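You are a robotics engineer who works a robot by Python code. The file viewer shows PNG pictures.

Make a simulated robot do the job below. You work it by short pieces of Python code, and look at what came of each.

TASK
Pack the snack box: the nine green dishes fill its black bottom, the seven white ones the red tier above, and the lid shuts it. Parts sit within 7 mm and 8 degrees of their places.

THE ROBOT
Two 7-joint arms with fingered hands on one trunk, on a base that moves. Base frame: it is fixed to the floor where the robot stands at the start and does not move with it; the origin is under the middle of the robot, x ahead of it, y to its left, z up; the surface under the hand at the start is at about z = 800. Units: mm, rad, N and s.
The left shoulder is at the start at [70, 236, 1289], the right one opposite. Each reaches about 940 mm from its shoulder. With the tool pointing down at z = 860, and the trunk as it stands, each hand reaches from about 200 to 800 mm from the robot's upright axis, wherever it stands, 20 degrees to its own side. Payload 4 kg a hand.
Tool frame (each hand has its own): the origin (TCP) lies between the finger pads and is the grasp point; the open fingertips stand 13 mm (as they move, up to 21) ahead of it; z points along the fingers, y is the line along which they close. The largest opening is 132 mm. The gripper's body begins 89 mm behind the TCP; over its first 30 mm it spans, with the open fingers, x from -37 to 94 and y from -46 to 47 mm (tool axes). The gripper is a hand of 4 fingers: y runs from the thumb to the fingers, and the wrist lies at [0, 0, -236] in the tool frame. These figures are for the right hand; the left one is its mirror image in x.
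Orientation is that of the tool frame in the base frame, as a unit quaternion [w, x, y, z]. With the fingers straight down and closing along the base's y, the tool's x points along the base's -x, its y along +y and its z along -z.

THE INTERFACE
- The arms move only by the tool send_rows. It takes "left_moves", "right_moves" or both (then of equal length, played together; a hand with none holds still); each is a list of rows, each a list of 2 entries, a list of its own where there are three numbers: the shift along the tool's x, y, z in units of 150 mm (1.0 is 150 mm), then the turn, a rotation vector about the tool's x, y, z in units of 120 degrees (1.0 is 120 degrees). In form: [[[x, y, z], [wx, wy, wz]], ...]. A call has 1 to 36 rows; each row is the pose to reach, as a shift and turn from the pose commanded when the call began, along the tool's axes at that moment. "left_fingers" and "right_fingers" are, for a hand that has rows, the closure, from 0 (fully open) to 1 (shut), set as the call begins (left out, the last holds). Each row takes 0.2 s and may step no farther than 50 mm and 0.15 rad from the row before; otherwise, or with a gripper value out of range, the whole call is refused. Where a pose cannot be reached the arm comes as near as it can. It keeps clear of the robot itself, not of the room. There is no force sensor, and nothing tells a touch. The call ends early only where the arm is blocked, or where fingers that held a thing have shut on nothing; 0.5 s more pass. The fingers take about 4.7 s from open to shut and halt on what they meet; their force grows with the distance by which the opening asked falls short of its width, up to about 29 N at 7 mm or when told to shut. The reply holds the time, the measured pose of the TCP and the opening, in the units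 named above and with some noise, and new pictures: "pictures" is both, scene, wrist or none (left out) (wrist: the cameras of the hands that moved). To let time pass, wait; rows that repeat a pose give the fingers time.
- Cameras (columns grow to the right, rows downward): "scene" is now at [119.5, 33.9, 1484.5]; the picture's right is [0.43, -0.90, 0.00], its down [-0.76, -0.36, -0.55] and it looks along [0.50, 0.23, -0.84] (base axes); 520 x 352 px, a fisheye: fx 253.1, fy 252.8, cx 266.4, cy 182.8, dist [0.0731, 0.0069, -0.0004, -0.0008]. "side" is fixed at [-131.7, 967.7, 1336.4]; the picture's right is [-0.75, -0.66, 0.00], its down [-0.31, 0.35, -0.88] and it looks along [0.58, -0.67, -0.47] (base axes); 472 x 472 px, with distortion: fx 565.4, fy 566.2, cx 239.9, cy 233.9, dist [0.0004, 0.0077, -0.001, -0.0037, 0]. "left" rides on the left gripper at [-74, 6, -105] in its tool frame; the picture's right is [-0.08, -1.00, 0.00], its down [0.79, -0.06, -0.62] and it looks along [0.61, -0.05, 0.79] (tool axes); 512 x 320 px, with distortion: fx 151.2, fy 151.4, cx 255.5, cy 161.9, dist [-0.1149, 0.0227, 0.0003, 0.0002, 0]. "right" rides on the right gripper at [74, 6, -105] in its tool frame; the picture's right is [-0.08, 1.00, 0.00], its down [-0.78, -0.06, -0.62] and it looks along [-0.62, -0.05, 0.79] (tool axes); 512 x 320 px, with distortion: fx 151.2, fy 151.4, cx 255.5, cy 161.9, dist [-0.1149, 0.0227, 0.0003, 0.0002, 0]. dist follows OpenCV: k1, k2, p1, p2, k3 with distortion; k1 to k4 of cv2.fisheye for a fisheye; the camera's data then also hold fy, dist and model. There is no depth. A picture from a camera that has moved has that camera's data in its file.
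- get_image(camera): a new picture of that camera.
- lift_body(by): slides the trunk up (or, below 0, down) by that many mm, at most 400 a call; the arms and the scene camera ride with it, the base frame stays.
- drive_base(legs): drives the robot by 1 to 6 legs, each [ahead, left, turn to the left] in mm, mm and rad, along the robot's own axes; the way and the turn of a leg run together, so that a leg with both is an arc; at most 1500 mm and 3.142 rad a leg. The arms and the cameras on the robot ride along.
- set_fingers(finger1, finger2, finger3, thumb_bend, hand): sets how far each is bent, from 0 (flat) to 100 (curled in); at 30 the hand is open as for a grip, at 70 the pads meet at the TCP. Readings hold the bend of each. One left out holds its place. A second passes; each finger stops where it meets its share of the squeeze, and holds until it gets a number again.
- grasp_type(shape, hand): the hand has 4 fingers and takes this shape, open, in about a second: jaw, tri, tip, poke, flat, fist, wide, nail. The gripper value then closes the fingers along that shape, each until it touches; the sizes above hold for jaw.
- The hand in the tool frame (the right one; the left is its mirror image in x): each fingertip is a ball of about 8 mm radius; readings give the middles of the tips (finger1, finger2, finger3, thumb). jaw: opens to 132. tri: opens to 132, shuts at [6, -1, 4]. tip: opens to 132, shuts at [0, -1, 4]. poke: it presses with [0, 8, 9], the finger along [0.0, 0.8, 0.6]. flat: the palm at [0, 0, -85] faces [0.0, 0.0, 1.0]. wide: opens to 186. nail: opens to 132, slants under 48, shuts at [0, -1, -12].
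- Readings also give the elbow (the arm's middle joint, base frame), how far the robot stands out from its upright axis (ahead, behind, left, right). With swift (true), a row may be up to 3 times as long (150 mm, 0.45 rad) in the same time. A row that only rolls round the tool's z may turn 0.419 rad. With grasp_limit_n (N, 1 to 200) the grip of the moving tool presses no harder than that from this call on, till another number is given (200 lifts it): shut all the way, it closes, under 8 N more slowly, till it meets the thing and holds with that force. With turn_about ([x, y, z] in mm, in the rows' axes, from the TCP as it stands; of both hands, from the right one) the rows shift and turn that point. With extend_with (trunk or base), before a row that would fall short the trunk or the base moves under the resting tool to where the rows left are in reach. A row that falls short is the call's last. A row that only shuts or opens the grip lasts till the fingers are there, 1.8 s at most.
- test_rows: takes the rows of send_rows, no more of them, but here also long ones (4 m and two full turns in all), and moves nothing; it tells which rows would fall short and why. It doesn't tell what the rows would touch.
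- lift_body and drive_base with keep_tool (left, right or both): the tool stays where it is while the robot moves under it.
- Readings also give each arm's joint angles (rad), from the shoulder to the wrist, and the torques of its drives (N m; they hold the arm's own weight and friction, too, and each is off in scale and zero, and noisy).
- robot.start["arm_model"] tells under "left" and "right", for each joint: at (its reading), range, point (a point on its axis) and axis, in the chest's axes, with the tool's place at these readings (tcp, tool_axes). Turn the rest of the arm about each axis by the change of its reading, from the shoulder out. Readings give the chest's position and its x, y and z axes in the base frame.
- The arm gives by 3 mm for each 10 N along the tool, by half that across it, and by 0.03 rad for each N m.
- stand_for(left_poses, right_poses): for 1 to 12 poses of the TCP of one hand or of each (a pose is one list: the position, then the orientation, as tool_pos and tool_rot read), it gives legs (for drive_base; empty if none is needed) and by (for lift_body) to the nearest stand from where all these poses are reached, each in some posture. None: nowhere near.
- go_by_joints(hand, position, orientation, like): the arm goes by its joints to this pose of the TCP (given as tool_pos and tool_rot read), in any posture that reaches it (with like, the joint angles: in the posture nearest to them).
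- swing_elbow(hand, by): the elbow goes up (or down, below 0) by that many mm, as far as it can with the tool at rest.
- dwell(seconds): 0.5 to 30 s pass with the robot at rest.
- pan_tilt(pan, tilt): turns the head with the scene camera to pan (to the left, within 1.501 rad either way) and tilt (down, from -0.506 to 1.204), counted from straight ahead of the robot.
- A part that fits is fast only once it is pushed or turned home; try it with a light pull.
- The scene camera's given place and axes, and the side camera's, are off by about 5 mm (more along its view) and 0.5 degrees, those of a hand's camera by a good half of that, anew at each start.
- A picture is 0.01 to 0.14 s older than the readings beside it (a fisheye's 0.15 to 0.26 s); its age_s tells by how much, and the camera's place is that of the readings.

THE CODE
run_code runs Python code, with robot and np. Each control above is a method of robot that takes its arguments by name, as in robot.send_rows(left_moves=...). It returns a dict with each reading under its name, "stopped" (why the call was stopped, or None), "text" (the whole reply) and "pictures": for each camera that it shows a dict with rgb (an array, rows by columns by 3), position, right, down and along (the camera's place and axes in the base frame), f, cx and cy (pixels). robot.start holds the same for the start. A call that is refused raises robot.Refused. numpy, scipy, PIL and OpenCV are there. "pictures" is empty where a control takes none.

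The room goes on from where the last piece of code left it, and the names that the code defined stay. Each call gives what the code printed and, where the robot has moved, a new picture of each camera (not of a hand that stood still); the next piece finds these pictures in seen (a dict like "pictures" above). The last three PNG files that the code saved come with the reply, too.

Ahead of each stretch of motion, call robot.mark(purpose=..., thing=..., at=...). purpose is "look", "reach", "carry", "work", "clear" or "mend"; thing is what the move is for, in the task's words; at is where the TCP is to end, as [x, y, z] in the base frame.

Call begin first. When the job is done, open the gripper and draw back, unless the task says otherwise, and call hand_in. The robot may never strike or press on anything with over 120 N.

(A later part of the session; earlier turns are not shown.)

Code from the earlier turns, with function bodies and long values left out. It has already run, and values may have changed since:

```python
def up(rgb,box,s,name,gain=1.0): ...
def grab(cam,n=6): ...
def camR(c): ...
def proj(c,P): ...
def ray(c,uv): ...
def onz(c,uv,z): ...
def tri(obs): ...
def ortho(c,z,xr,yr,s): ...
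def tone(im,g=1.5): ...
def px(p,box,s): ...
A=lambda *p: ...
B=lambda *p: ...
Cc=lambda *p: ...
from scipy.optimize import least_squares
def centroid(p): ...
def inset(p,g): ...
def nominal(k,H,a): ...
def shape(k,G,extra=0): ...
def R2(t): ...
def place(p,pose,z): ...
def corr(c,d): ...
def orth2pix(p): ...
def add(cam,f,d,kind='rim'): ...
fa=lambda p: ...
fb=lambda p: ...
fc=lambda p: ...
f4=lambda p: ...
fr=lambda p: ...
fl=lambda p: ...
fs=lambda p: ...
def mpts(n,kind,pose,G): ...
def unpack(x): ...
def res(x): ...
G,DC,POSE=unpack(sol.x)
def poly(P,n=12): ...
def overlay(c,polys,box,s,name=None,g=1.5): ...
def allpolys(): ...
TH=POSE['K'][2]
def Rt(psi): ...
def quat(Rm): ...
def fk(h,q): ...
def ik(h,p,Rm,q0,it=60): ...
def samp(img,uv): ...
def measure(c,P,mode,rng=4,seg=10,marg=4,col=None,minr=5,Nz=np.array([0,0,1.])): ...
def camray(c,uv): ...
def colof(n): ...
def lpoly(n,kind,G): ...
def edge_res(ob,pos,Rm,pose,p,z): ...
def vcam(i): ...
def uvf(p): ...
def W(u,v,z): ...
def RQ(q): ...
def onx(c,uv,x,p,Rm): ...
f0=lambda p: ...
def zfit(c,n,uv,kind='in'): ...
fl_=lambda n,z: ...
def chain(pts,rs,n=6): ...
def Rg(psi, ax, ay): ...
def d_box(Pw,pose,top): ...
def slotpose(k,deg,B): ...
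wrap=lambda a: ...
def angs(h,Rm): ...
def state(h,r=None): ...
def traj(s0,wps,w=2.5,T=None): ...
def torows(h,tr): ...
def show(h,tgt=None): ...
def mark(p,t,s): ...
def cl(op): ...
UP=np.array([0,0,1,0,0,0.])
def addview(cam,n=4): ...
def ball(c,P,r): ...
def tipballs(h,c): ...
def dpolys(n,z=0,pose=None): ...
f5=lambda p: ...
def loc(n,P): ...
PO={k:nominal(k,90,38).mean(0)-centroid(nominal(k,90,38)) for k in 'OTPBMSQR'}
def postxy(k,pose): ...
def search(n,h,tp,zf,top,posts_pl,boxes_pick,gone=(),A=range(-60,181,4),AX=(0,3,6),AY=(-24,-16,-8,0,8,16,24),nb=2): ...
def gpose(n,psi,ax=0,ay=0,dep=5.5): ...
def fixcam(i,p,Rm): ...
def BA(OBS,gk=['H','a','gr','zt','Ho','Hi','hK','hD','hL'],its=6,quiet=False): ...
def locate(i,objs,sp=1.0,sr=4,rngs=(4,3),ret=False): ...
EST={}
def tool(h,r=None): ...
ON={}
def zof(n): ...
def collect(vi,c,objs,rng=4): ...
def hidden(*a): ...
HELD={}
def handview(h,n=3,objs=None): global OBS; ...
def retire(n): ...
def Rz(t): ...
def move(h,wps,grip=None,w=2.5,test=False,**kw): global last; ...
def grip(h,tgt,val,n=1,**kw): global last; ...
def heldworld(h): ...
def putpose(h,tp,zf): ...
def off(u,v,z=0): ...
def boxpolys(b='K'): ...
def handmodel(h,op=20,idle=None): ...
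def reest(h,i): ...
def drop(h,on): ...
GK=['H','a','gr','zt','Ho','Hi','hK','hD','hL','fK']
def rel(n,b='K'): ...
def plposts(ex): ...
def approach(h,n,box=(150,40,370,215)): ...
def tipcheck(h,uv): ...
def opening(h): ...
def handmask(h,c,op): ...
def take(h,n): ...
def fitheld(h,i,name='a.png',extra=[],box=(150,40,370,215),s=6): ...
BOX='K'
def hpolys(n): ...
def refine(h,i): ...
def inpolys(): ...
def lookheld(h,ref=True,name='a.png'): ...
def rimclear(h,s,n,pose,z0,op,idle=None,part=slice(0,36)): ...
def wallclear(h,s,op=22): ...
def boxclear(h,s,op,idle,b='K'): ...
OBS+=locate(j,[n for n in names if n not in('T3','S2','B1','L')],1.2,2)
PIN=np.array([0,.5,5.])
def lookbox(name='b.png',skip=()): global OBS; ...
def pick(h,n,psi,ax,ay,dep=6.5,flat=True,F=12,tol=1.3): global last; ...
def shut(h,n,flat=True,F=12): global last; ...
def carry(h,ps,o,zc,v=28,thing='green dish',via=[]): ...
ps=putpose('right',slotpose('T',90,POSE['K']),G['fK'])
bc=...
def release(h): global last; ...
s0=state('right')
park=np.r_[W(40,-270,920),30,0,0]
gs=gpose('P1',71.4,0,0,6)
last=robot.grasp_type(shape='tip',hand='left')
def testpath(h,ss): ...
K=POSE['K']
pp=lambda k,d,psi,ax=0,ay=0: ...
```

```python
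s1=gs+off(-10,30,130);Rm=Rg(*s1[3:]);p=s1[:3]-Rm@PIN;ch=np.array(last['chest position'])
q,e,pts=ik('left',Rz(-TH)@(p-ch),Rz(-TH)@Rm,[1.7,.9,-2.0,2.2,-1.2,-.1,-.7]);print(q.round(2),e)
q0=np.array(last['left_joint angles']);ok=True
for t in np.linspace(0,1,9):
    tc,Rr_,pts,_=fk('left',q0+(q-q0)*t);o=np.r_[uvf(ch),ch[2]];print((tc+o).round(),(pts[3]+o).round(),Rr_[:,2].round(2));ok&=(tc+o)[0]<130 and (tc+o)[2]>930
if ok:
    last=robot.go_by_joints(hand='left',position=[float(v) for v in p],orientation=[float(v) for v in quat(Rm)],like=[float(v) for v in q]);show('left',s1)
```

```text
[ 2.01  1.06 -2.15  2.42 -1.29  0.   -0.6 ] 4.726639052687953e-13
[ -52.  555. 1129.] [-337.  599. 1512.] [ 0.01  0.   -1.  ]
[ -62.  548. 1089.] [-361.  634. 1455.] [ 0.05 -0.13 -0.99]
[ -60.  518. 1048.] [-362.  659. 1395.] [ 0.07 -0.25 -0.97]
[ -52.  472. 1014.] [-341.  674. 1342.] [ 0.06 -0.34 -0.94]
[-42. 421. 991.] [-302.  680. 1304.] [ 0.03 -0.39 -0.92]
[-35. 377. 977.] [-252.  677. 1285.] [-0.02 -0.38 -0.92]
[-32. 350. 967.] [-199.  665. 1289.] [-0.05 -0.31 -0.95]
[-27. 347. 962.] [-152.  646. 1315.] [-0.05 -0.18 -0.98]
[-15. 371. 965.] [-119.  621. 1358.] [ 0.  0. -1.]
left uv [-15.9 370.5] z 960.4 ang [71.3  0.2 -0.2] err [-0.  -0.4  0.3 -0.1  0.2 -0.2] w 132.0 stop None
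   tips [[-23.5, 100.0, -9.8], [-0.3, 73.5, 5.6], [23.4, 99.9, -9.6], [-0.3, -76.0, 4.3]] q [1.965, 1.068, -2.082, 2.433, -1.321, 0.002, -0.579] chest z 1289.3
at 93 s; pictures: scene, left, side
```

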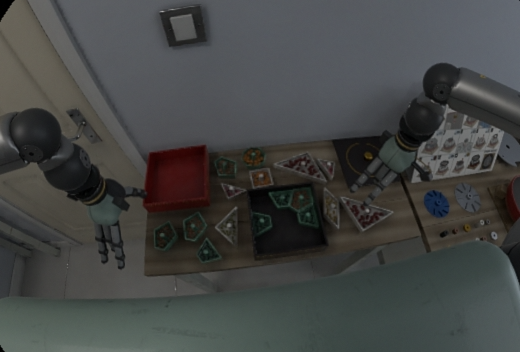

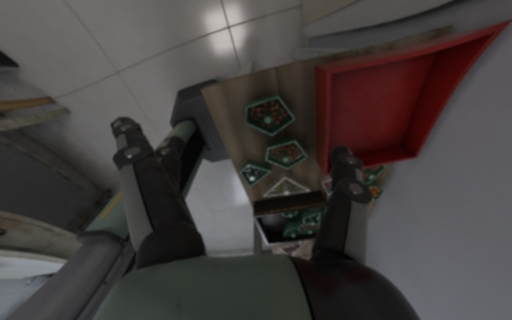

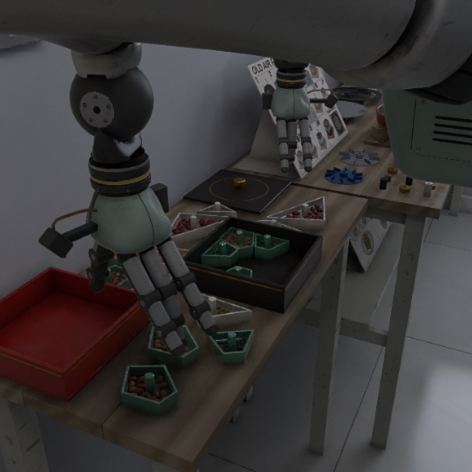

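```python
i=handview('left');BA(OBS,gk=GK,its=3,quiet=True);reest('left',i)
gs=gpose('P1',71.4,2,0,6)
move('left',[(gs+UP*22,6.5)],grip=cl(20))
i=approach('left','P1');c=vcam(i);overlay(c,dpolys('P1')+tipballs('left',c),(185,80,325,185),10,'b.png',2.2)
```

```text
view 38 dv [-1.7 -0.2  0.4 -0.   0.2 -1.2] sd [0.3 0.3 0.3 1.  1.  0.8] n 118 mad 0.29
left uv [ -5.3 342. ] z 852.4 ang [71.3  1.9  0. ] err [-0.1  1.   0.3 -0.1 -0.1  0. ] w 19.7 stop None
   tips [[-22.6, 99.1, -8.5], [0.1, 18.2, 4.5], [23.3, 99.2, -9.0], [0.0, -19.9, 3.9]] q [1.679, 0.867, -2.159, 2.227, -1.138, -0.22, -0.609] chest z 1288.5
view 39 dv [-0.7  0.1 -0.3 -1.5  0.  -0.9] sd [0.3 0.3 0.2 1.1 1.1 0.8] n 69 mad 0.26
post top in tool [ 0.3  0.9 20.9] yaw -63.7 zt 801.0 [-2.9  1.7  1.5 -4.4 -0.7  3.2]
at 98 s; pictures: scene, left, side, a.png, b.png
```

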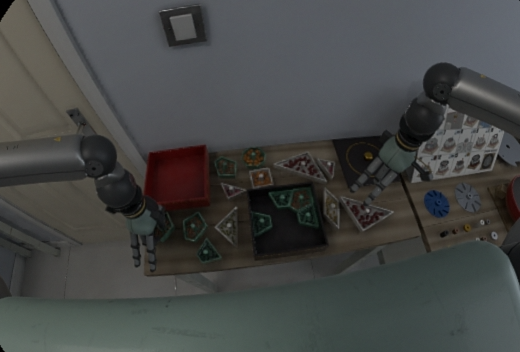

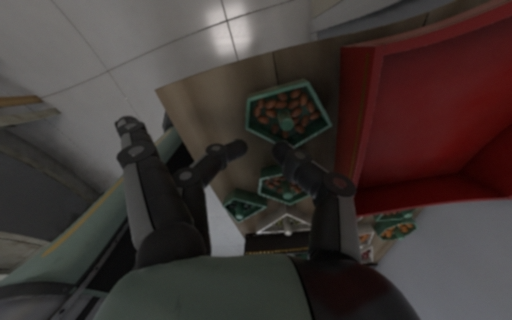

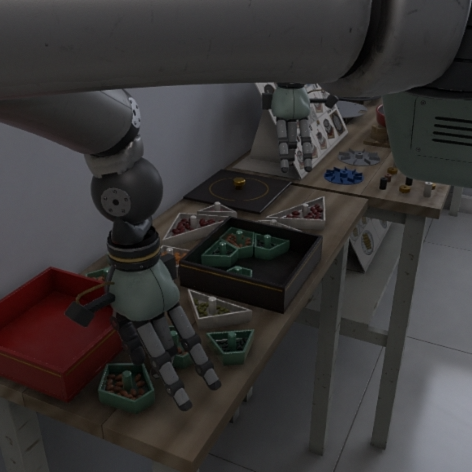

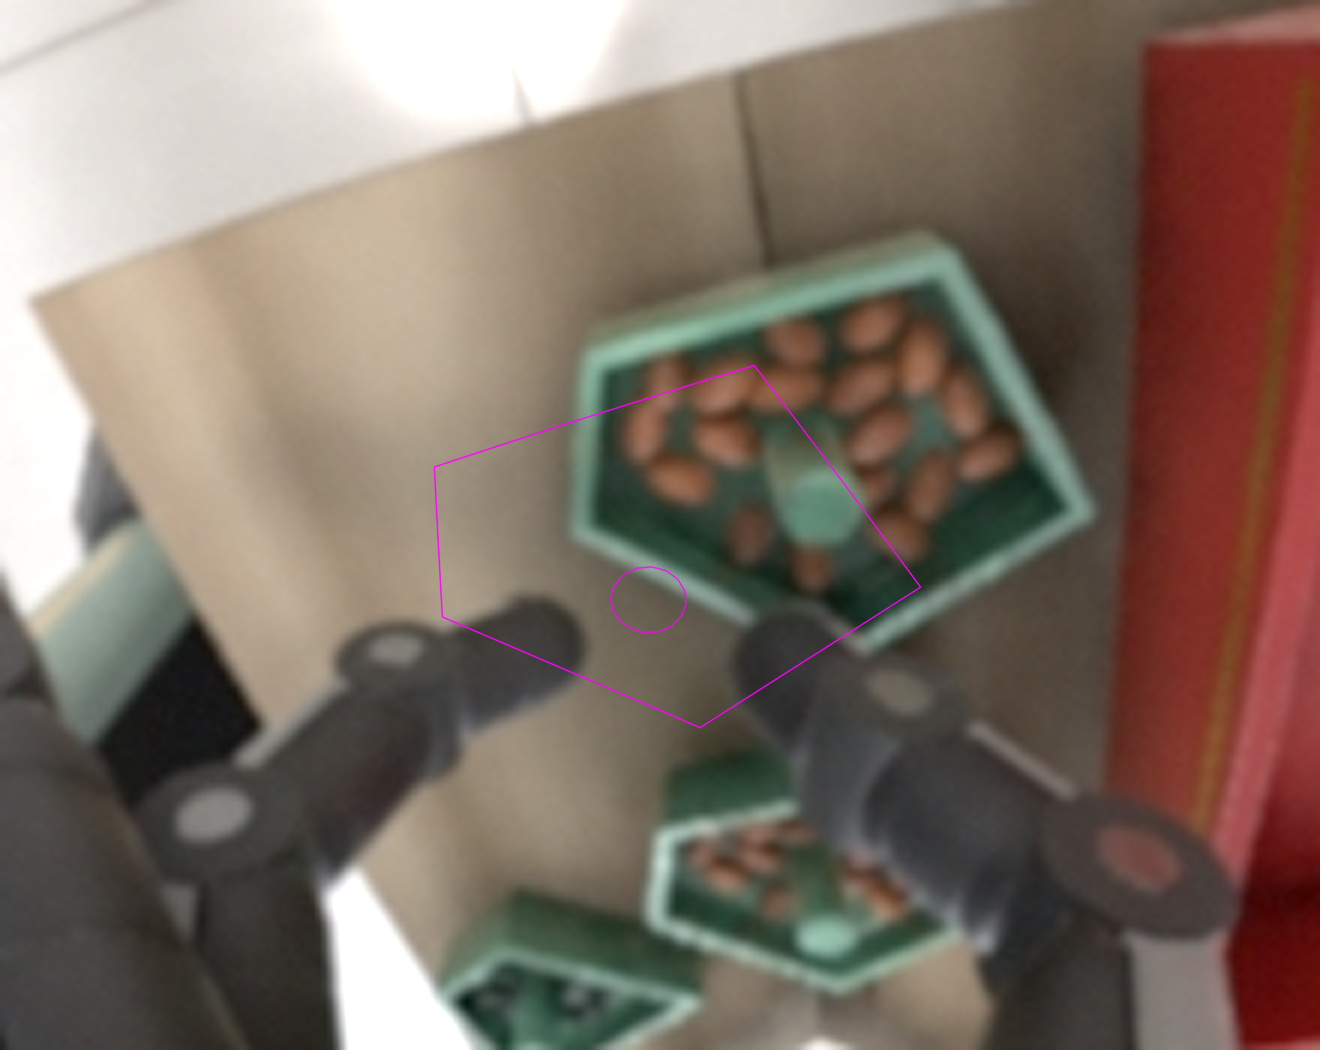

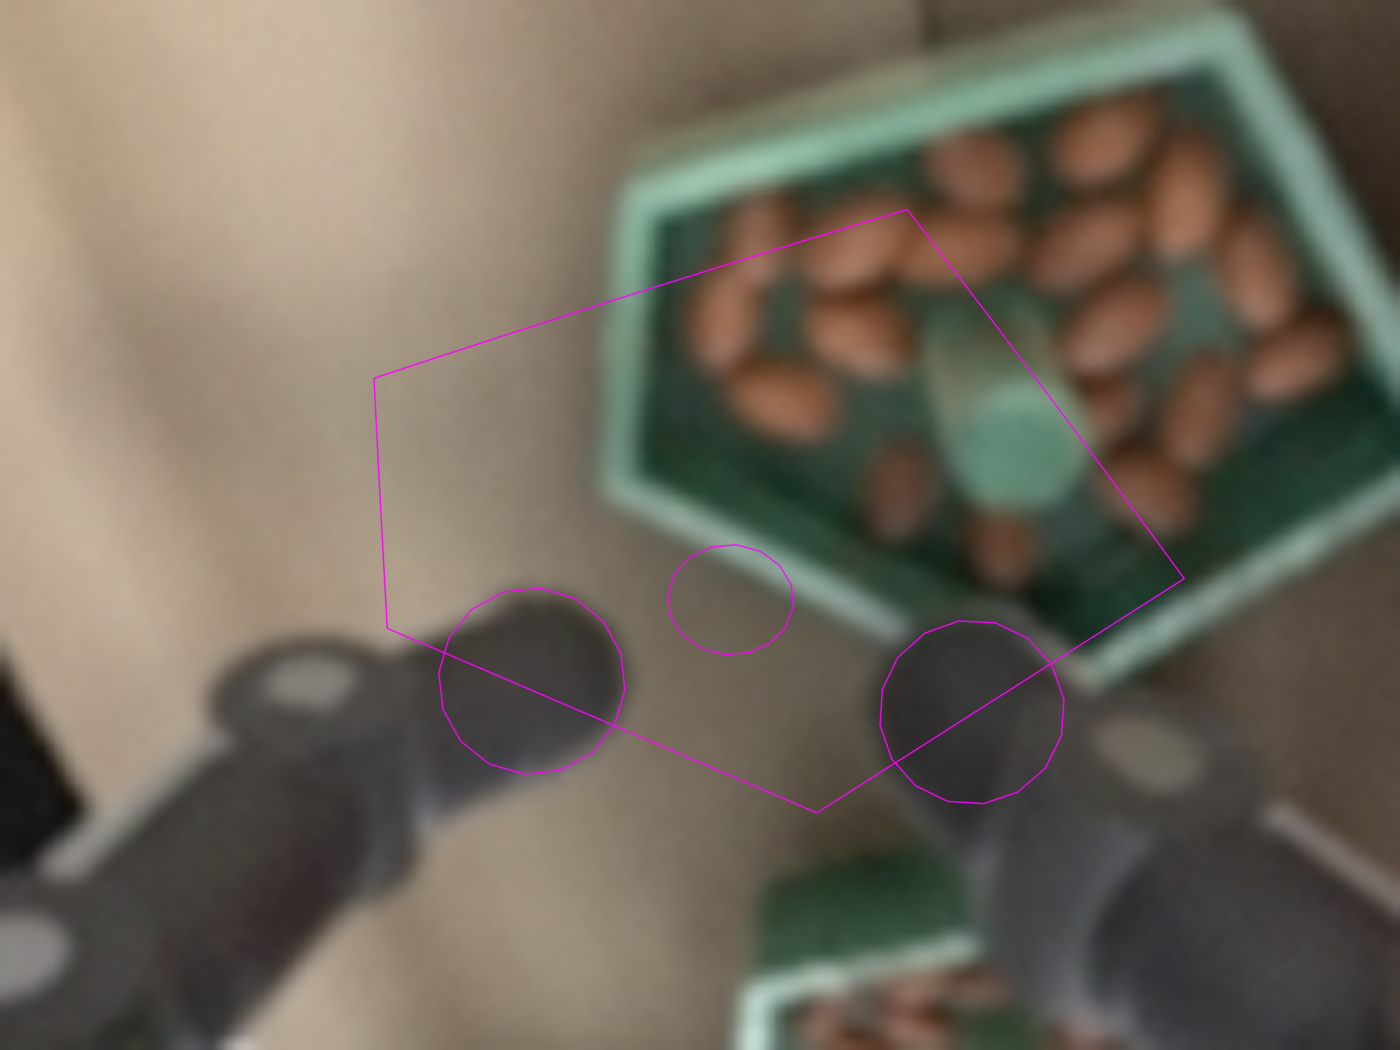

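```python
OBS=[o for o in OBS if not(o['v']==i and o['n']=='P1')];retire('P1')
def refit(n,i,rngs=(8,5,3,3)):
    global OBS
    c=vcam(i)
    for rg in rngs:
        ob=collect(i,c,[n],rg)
        f=lambda x:np.concatenate([edge_res(o,c['position'],camR(c),x,lpoly(n,o['kind'],G)[0],zof(n)+lpoly(n,o['kind'],G)[1]) for o in ob])
        s=least_squares(f,POSE[n],loss='cauchy',f_scale=rg/6,x_scale=[1,1,.02]);POSE[n]=s.x
    OBS=[o for o in OBS if not(o['v']==i and o['n']==n)]+ob;print(n,len(s.fun),np.median(abs(s.fun)).round(2),uvf(POSE[n]).round(1),np.degrees(POSE[n][2]-TH).round(1))
def quality(n,i):
    c=vcam(i);r=[edge_res(o,c['position'],camR(c),POSE[n],lpoly(n,o['kind'],G)[0],zof(n)+lpoly(n,o['kind'],G)[1]) for o in collect(i,c,[n],4)]
    r=np.concatenate(r) if r else np.array([9.]);return int((abs(r)<.8).sum()),len(r)
print(quality('P1',i));old=POSE['P1'].copy()
POSE['P1'][:2]=onz(c,px((820,507),(150,40),6),G['zt']+35)[0][:2]-R2(POSE['P1'][2])@PO['P']
refit('P1',i);print(quality('P1',i),'moved',np.linalg.norm(old[:2]-POSE['P1'][:2]).round(1))
overlay(c,dpolys('P1')+dpolys('P2')+dpolys('T1')+boxpolys('D'),(150,20,450,260),5,'a.png',2.2)
gs=gpose('P1',np.degrees(POSE['P1'][2]-TH)+135,2,0,6);print(gs[3],boxclear('left',gs,20,2,'D'),rimclear('left',gs,'P1',POSE['P1'],G['zt'],20))
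```

```text
(0, 1)
P1 21 0.21 [ 25.4 349.3] -65.4
(21, 21) moved 29.9
69.5769119624454 [67.5 11.3 59.4] 9.164592458145846
at 98 s; pictures: a.png
```

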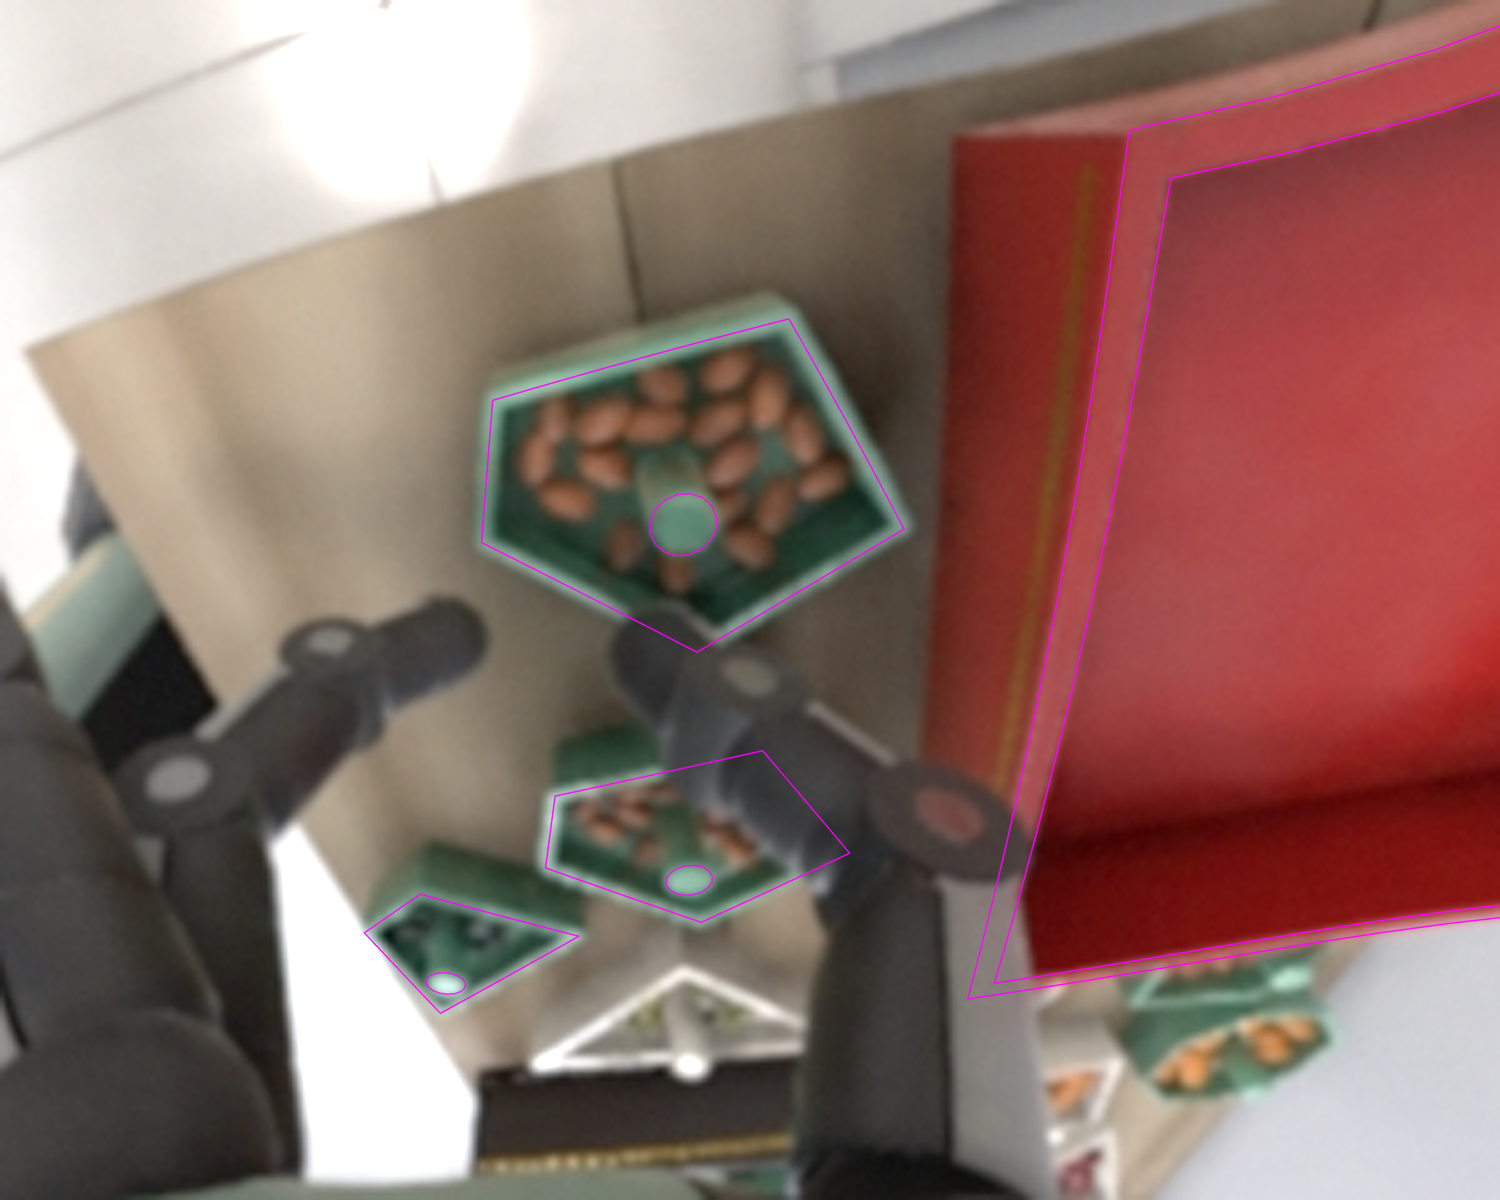

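```python
def pick(h,n,psi,ax,ay,dep=6,flat=True,F=12,tol=1.3):
    gs=gpose(n,psi,ax,ay,dep);far=np.linalg.norm((state(h)-gs)[:2])>6
    move(h,([(gs+UP*19,10)] if far else [])+[(gs,7)],w=2)
    i=handview(h);q=quality(n,i);d=(state(h)-gs)[:3]@Rg(*gs[3:]);print('off in tool',d.round(1),q);overlay(vcam(i),dpolys(n),(180,70,340,200),5,'c.png',2.2)
    if abs(d[0])>tol or abs(d[1])>2.5 or abs(d[2])>1.8 or q[0]<5: raise RuntimeError('not centred')
    shut(h,n,flat,F)
_ap=approach
def approach(h,n,box=(150,40,370,215)):
    i=_ap(h,n,box);print('quality',quality(n,i));return i
mark('reach','green dish',gs)
pick('left','P1',69.6,2,0,dep=6.5,flat=False)
ps=putpose('left',slotpose('P',0,POSE['K']),G['fK']);print(ps,boxclear('left',ps,18,26))
carry('left',ps,off(-5,-5,28),58)
i=lookheld('left')
```

```text
left uv [ 21.8 349.5] z 830.0 ang [70.1  2.   0.2] err [-0.9 -1.   0.5  0.5  0.   0.2] w 19.7 stop None
   tips [[-22.6, 99.1, -8.5], [0.1, 18.2, 4.5], [23.3, 99.2, -9.0], [0.0, -19.9, 3.9]] q [1.632, 0.85, -2.161, 2.1, -1.096, -0.206, -0.733] chest z 1288.5
view 40 dv [-0.2 -0.9  0.1 -0.6 -0.7 -1. ] sd [0.2 0.2 0.3 1.1 1.1 0.9] n 71 mad 0.31
off in tool [0.3 0.9 0.3] (12, 12)
pinch point in tool [-0.3 -0.3  4.2]
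left uv [ 22.1 349.5] z 829.9 ang [70.1  2.   0.2] err None w 7.7 stop None
   tips [[-22.7, 90.2, -2.5], [-0.1, 10.9, 4.4], [22.6, 90.0, -2.9], [0.5, -13.3, 2.6]] q [1.632, 0.85, -2.161, 2.1, -1.096, -0.206, -0.733] chest z 1288.5
[4.56618586e+02 3.57390488e+02 8.36252683e+02 1.35200500e+02
 2.03336569e+00 1.69948595e-01] [39.6  5.7 59.2]
left uv [46.6 47.4] z 865.9 ang [134.7   2.4  -0. ] err [-1.9  0.4  1.7 -0.5  0.3 -0.2] w 7.7 stop None
   tips [[-23.6, 76.7, 2.9], [-0.1, 10.9, 4.4], [23.1, 77.2, 3.4], [0.5, -13.3, 2.6]] q [1.578, 0.051, -1.92, 1.717, -1.192, -0.023, 0.867] chest z 1291.4
view 41 dv [ 0.1 -0.8 -0.2  0.3 -0.8 -1.5] sd [0.1 0.2 0.1 0.8 0.5 0.6] n 156 mad 0.3
zt 801.1 floor 7.0 {'P4': ('[ 54.3 -53.9]', '-90.9'), 'T2': ('[62.7 -1.5]', '-0.0'), 'T3': ('[  0.2 -61.8]', '-89.5'), 'T4': ('[ 0.4 63.8]', '90.8')}
held P1 dx [-0.5  0.3  0.3 -0.4 -0.5 -0.3  0. ] sd [0.2 0.2 0.4 1.1 0.6 0.5 0.2] n 38 mad 0.3 | in box [46.4 49.9] bottom 36.0 yaw -0.2 tilt [0.7 0.3]
at 106 s; pictures: scene, left, side, c.png, a.png
```

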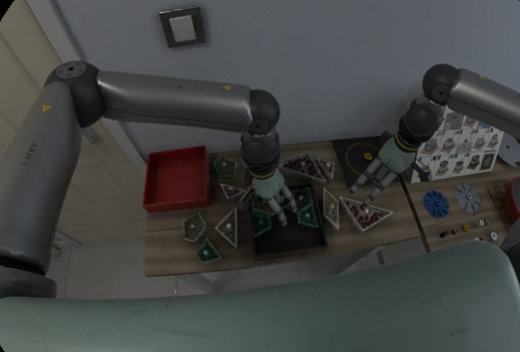

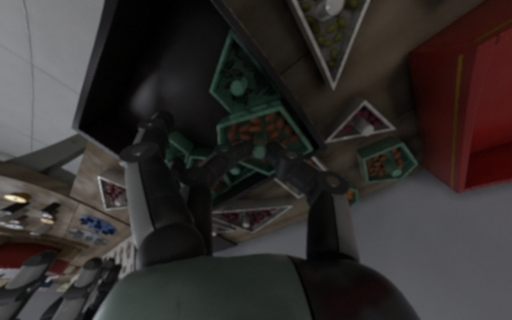

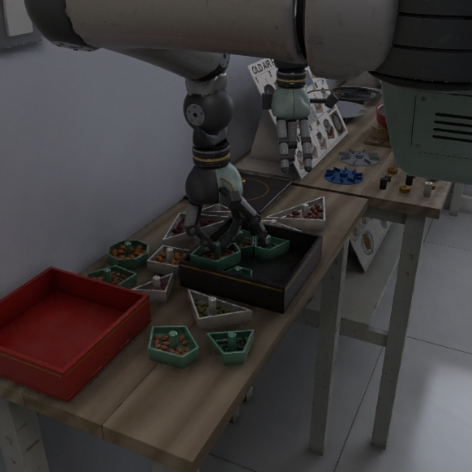

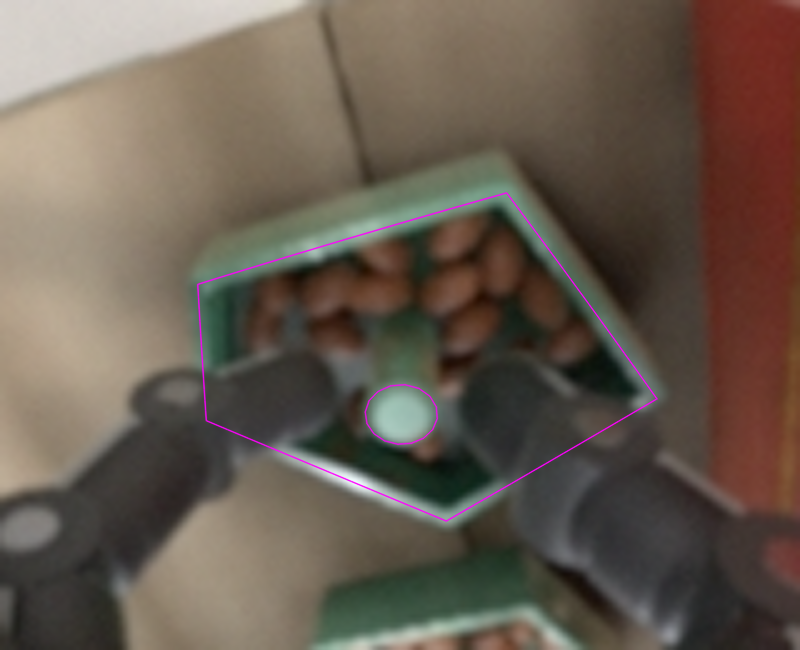

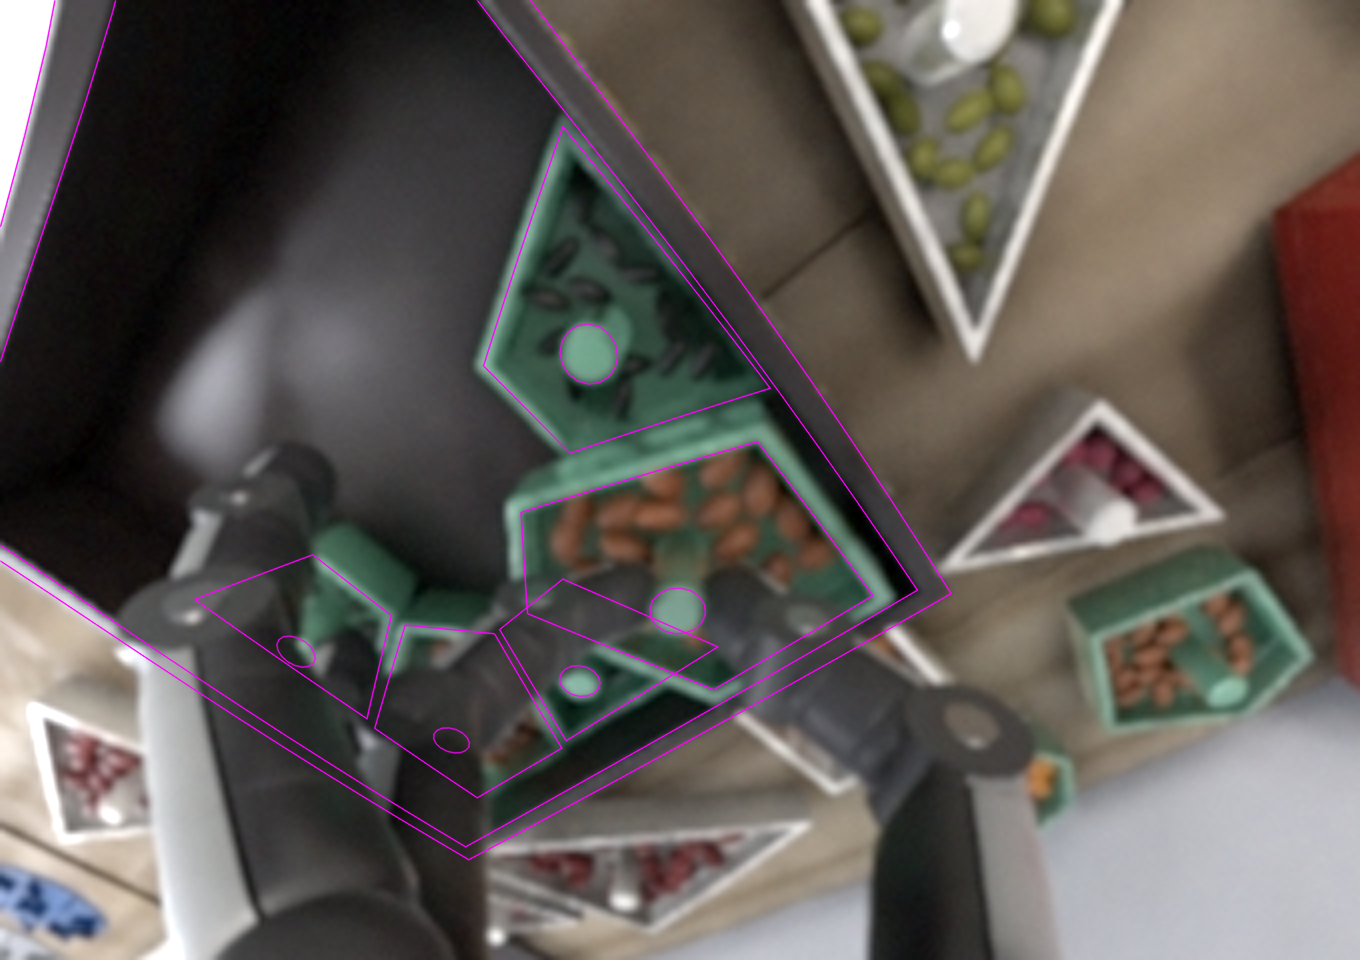

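```python
from scipy.optimize import minimize
def outer(n,pose): return place(inset(lpoly(n,'ridge',G)[0],-1.45),pose,0)[:,:2]
def sep(A_,B_):
    best=-1e9
    for P_,Q_ in((A_,B_),(B_,A_)):
        e=np.roll(P_,-1,0)-P_;nn=np.stack([e[:,1],-e[:,0]],1);nn/=np.linalg.norm(nn,axis=1)[:,None]
        best=max(best,(((Q_[None]-P_[:,None])*nn[:,None]).sum(2)).min(1).max())
    return best
def gaps(n,pose):
    A_=outer(n,pose);B=POSE[BOX];l=(A_-B[:2])@R2(B[2]);g={'+u':90-l[:,0].max(),'-u':90+l[:,0].min(),'+v':90-l[:,1].max(),'-v':90+l[:,1].min()}
    for m in ON:
        if ON[m]=='f'+BOX and m!=n: g[m]=sep(A_,outer(m,POSE[m]))
    return g
def bestpose(n,tp,cap=3.5):
    def f(x):
        g=np.array(list(gaps(n,tp+[x[0],x[1],np.radians(x[2])]).values()));return np.log(np.exp(-4*np.r_[g,cap]).sum())/4+.002*(x[0]**2+x[1]**2)+.03*x[2]**2
    x=minimize(f,np.zeros(3),method='Powell').x;b=tp+[x[0],x[1],np.radians(x[2])]
    print('best shift',(x[:2]@R2(TH)).round(1),x[2].round(1),{k:round(float(v),1) for k,v in gaps(n,b).items() if v<8});return b
def insert(h,tp,fin=(0,0),name='a.png'):
    n=HELD[h][0];b=bestpose(n,tp);zf=G['f'+BOX];pb=putpose(h,b,zf);ps=putpose(h,tp,zf)+off(*fin);s0=state(h)
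    move(h,[(pb+UP*max(26.5,min(s0[2]-pb[2]-1,30)),4),(pb+UP*24.5,1.5),(pb+UP*10,6),(ps+UP*2,4),(ps+UP*-.6,2.5)],w=2)
    return lookheld(h,False,name)
i=insert('left',slotpose('P',0,POSE['K']),(.3,.3))
```

```text
best shift [-0.6 -1.5] 0.2 {'+u': 1.6, '+v': 2.5, 'T2': 1.7, 'T4': 1.5}
left uv [55.9 51.7] z 836.5 ang [135.2   2.    0.4] err [ 1.4  0.3  0.5  0.3 -0.4  0.5] w 8.1 stop None
   tips [[-23.6, 76.7, 2.9], [-0.1, 10.9, 4.4], [23.1, 77.2, 3.4], [0.5, -13.3, 2.6]] q [1.529, 0.042, -1.96, 1.648, -1.161, -0.047, 0.815] chest z 1291.4
view 42 dv [ 0.4 -0.8 -0.5  0.  -0.4 -1.2] sd [0.1 0.2 0.1 0.7 0.7 0.5] n 135 mad 0.3
held P1 dx [-0.2  0.3  0.2 -1.  -0.3 -0.5  0. ] sd [0.3 0.3 0.6 1.4 0.7 0.7 0.2] n 30 mad 0.3 | in box [54.8 54.8] bottom 6.3 yaw 0.5 tilt [1.1 0.3]
at 109 s; pictures: scene, left, side, a.png
```

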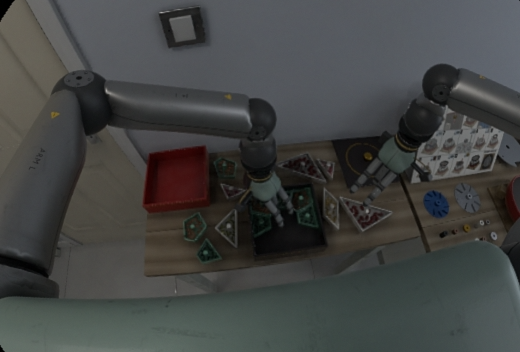

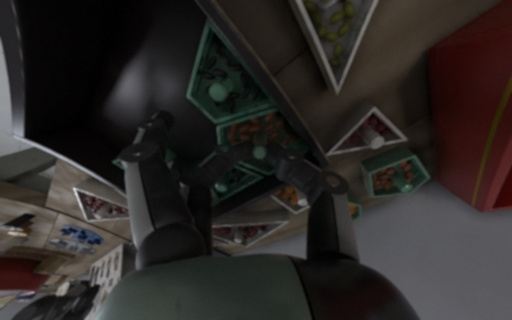

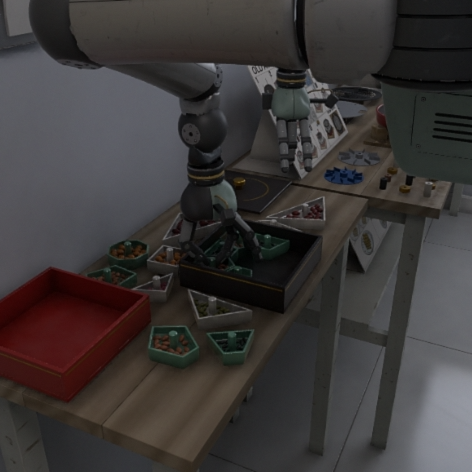

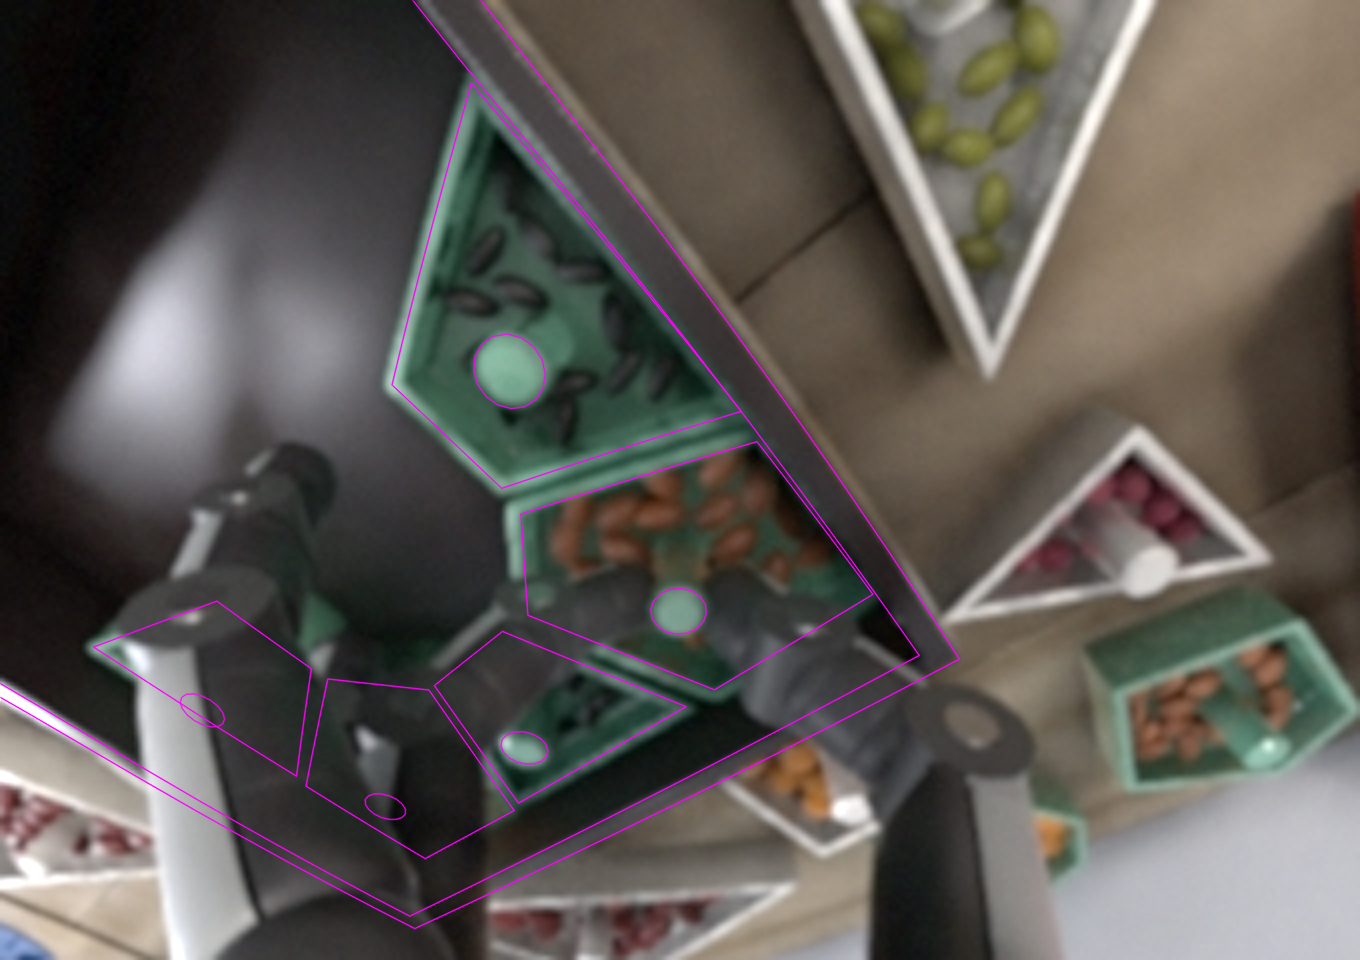

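```python
s0=state('left');mark('clear','green dish',s0+UP*45);release('left')
def armpts(h,s):
    ch=np.array(last['chest position']);Rm=Rg(*s[3:]);q,e,pts=ik(h,Rz(-TH)@(s[:3]-Rm@PIN-ch),Rz(-TH)@Rm,last[h+'_joint angles']);return q,e,pts+np.r_[uvf(ch),ch[2]]
for psi,ax,ay in[(128,7,-6),(128,7,-10),(126,6,-10),(122,6,-10),(132,7,-12),(136,7,-14),(130,5,-10)]:
    s=gpose('P3',psi,ax,ay,6);s2=pp('P',180,psi+9.4,ax,ay);q,e,pts=armpts('left',s)
    print((psi,ax,ay),round(wallclear('left',s),1),boxclear('left',s,20,2,'D'),boxclear('left',s2,18,3),round(rimclear('left',s,'P3',POSE['P3'],G['zt'],20),1),pts[4].round(),round(armpts('left',s2)[1],1),armpts('left',s2)[0].round(2))
```

```text
left uv [55.8 51.4] z 836.8 ang [135.2   2.    0.4] err None w 17.1 stop None
   tips [[-23.2, 97.4, -8.0], [-0.3, 16.0, 4.8], [23.3, 97.2, -8.2], [0.4, -17.9, 2.4]] q [1.529, 0.042, -1.96, 1.648, -1.161, -0.047, 0.817] chest z 1291.4
[7.0, 65.0, 7.0, 65.0] 17.9
(128, 7, -6) 18.6 [57.  11.9 49.4] [ 5.  39.1 29.5] 5.9 [ 203.  196. 1146.] 0.0 [ 1.45 -0.15 -1.92  1.76 -1.11 -0.22  1.13]
(128, 7, -10) 31.1 [57.   9.7 46.2] [ 4.3 39.1 29.6] 5.9 [ 194.  216. 1143.] 0.0 [ 1.42 -0.12 -1.91  1.82 -1.1  -0.33  1.15]
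(126, 6, -10) 30.3 [56.5 11.5 46.8] [ 3.2 39.6 30. ] 6.2 [ 193.  214. 1144.] 0.0 [ 1.43 -0.13 -1.92  1.81 -1.11 -0.33  1.12]
(122, 6, -10) 27.7 [55.5 13.7 46.8] [ 1.9 39.1 28.4] 6.1 [ 196.  213. 1144.] 0.0 [ 1.43 -0.13 -1.92  1.81 -1.1  -0.31  1.04]
(132, 7, -12) 35.1 [57.9  6.9 44.7] [ 4.5 38.1 27.3] 6.1 [ 186.  226. 1141.] 0.0 [ 1.41 -0.12 -1.92  1.84 -1.11 -0.4   1.23]
(136, 7, -14) 39.5 [58.7  4.4 43.2] [ 3.3 37.  25.3] 5.8 [ 177.  235. 1138.] 0.0 [ 1.4  -0.12 -1.92  1.87 -1.12 -0.47  1.33]
(130, 5, -10) 33.6 [57.5 10.5 47.5] [ 4.1 38.7 27.5] 6.6 [ 187.  212. 1144.] 0.0 [ 1.44 -0.16 -1.93  1.81 -1.12 -0.34  1.22]
at 110 s; pictures: scene, left, side
```

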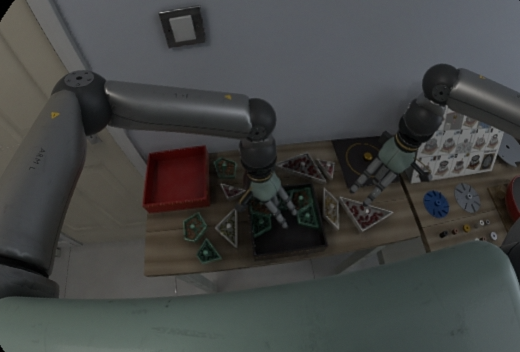

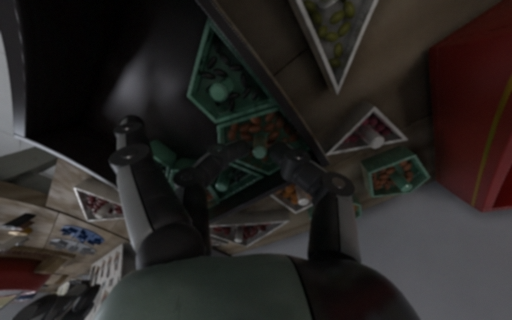

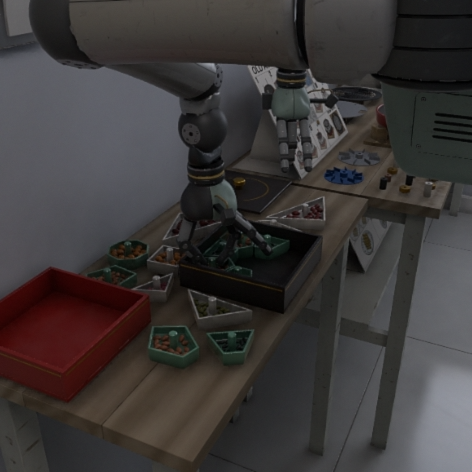

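```python
def goto(h,gs,zc=None,op=20,hov=20,thing='green dish',up=38):
    s0=state(h);hi=max(s0[2]+58,zc or 0);d=gs-s0;L_=np.linalg.norm(d[:2])
    w1=s0+d*min(.25,30/L_);w1[2]=hi;w2=gs-d*min(.25,30/L_);w2[2]=max(gs[2]+60,hi-10)
    if last[h+'_shape']=='fingers':
        move(h,[(s0+UP*up,13),(w1,22)]);mark('reach',thing,gs);move(h,[(w2,32),(gs+UP*hov,16)],grip=cl(op))
    else:
        mark('reach',thing,gs);move(h,[(s0+UP*up,13),(w1,22),(w2,32),(gs+UP*hov,16)])
gs=gpose('P3',130,6,-9,6);print(boxclear('left',gs,20,2),boxclear('left',gs,12,26),boxclear('left',pp('P',180,139.4,6,-9),18,26))
goto('left',gs)
i=approach('left','P3')
```

```text
[ 75.4 132.4  13.2] [ 77.2 128.5  34.5] [ 4.4 38.7 15.4]
left uv [204.5 150.2] z 850.2 ang [129.8   6.   -9.1] err [ 1.7 -1.2  0.1 -0.2 -0.  -0.1] w 17.1 stop None
   tips [[-22.8, 101.0, -9.8], [-0.3, 16.0, 4.8], [23.2, 100.5, -10.3], [0.4, -17.9, 2.4]] q [1.564, 0.333, -1.986, 1.431, -0.974, 0.11, 0.258] chest z 1291.4
view 43 dv [ 0.5 -1.  -0.9  0.4  0.6 -1.2] sd [0.2 0.2 0.2 1.2 0.9 0.6] n 91 mad 0.4
post top in tool [-3.2 -1.1 17.6] yaw 170.7 zt 801.7 [-2.4  1.3  0.6 -4.7 -1.5  2.9]
quality (12, 13)
at 113 s; pictures: scene, left, side, a.png
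```

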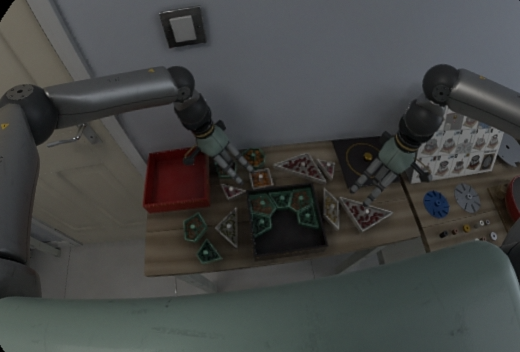

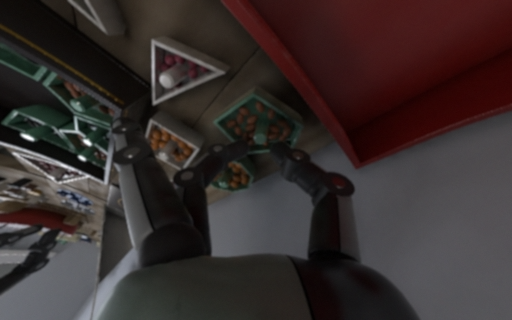

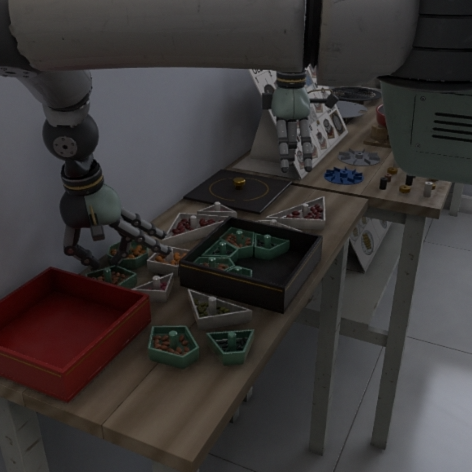

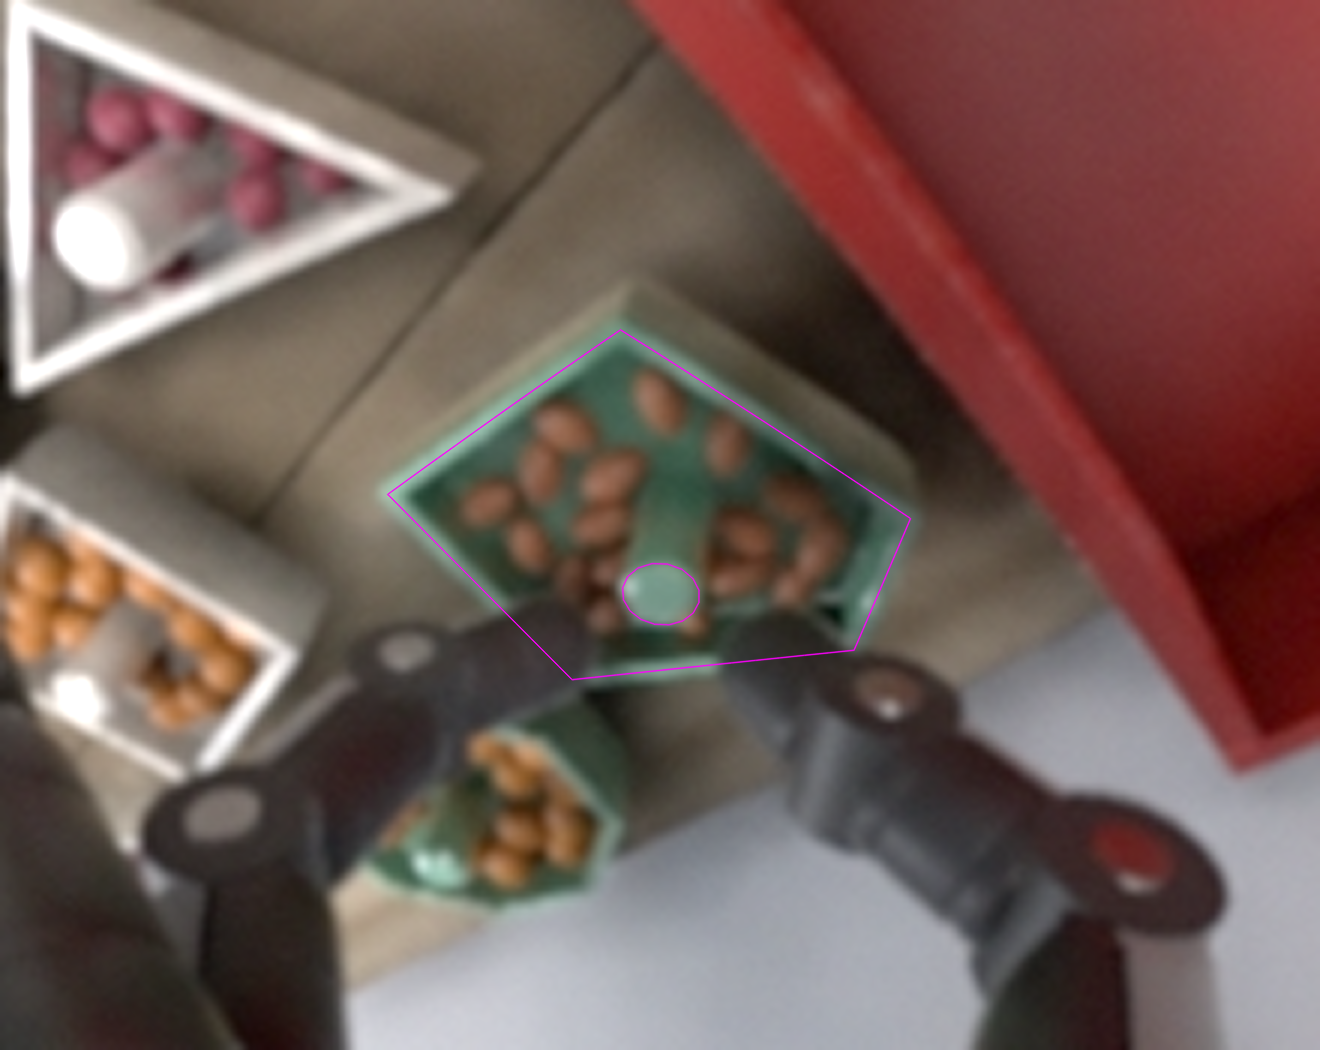

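```python
pick('left','P3',130,6,-9,dep=6.3,flat=False)
ps=putpose('left',slotpose('P',180,POSE['K']),G['fK']);print(ps,boxclear('left',ps,18,26))
carry('left',ps,off(6,9,28),58)
i=lookheld('left')
```

```text
left uv [202. 151.] z 830.0 ang [129.8   5.9  -9. ] err [-1.1 -1.1 -0.3 -0.2 -0.1 -0. ] w 17.1 stop None
   tips [[-22.8, 101.0, -9.8], [-0.3, 16.0, 4.8], [23.2, 100.5, -10.3], [0.4, -17.9, 2.4]] q [1.529, 0.323, -1.998, 1.403, -0.949, 0.094, 0.241] chest z 1291.4
view 44 dv [ 0.1  0.3 -0.   0.3  1.   1.6] sd [0.2 0.2 0.1 1.2 0.9 0.6] n 79 mad 0.33
off in tool [ 0.4  0.4 -0.1] (12, 12)
pinch point in tool [-0.3  0.1  4.8]
left uv [202.1 151.3] z 829.8 ang [129.8   5.9  -9. ] err None w 9.7 stop None
   tips [[-23.2, 92.5, -2.8], [-0.6, 11.0, 4.9], [22.7, 92.5, -3.1], [-0.8, -12.6, 3.4]] q [1.529, 0.323, -1.998, 1.403, -0.949, 0.094, 0.241] chest z 1291.4
[381.35074854 224.52205885 837.4902762  138.71192391   5.86538694
  -9.03292564] [ 4.1 39.  15.7]
left uv [-47.8 -46.7] z 867.7 ang [139.    6.   -8.9] err [1.3 0.6 2.2 0.3 0.2 0.1] w 9.6 stop None
   tips [[-23.0, 88.1, -0.4], [-0.6, 11.0, 4.9], [23.2, 88.2, 0.5], [-0.8, -12.6, 3.4]] q [1.513, -0.126, -1.868, 1.866, -1.157, -0.257, 1.244] chest z 1286.1
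view 45 dv [-0.8 -0.7  0.7 -0.7  1.3 -0.1] sd [0.2 0.2 0.2 1.  1.  0.9] n 129 mad 0.44
zt 801.7 floor 6.9 {'P4': ('[ 54.3 -53.9]', '-90.8'), 'T2': ('[62.8 -1.6]', '-0.1'), 'T3': ('[  0.3 -61.9]', '-89.4'), 'T4': ('[ 0.5 63.9]', '90.7'), 'P1': ('[54.9 55.3]', '0.9')}
held P3 dx [ 0.  -0.2 -0.2  1.  -0.4 -2.1 -0.1] sd [0.2 0.1 0.4 0.7 0.5 0.5 0.2] n 39 mad 0.3 | in box [-46.9 -45.3] bottom 36.4 yaw -177.5 tilt [ 0.3 -0.8]
at 121 s; pictures: scene, left, side, c.png, a.png
```

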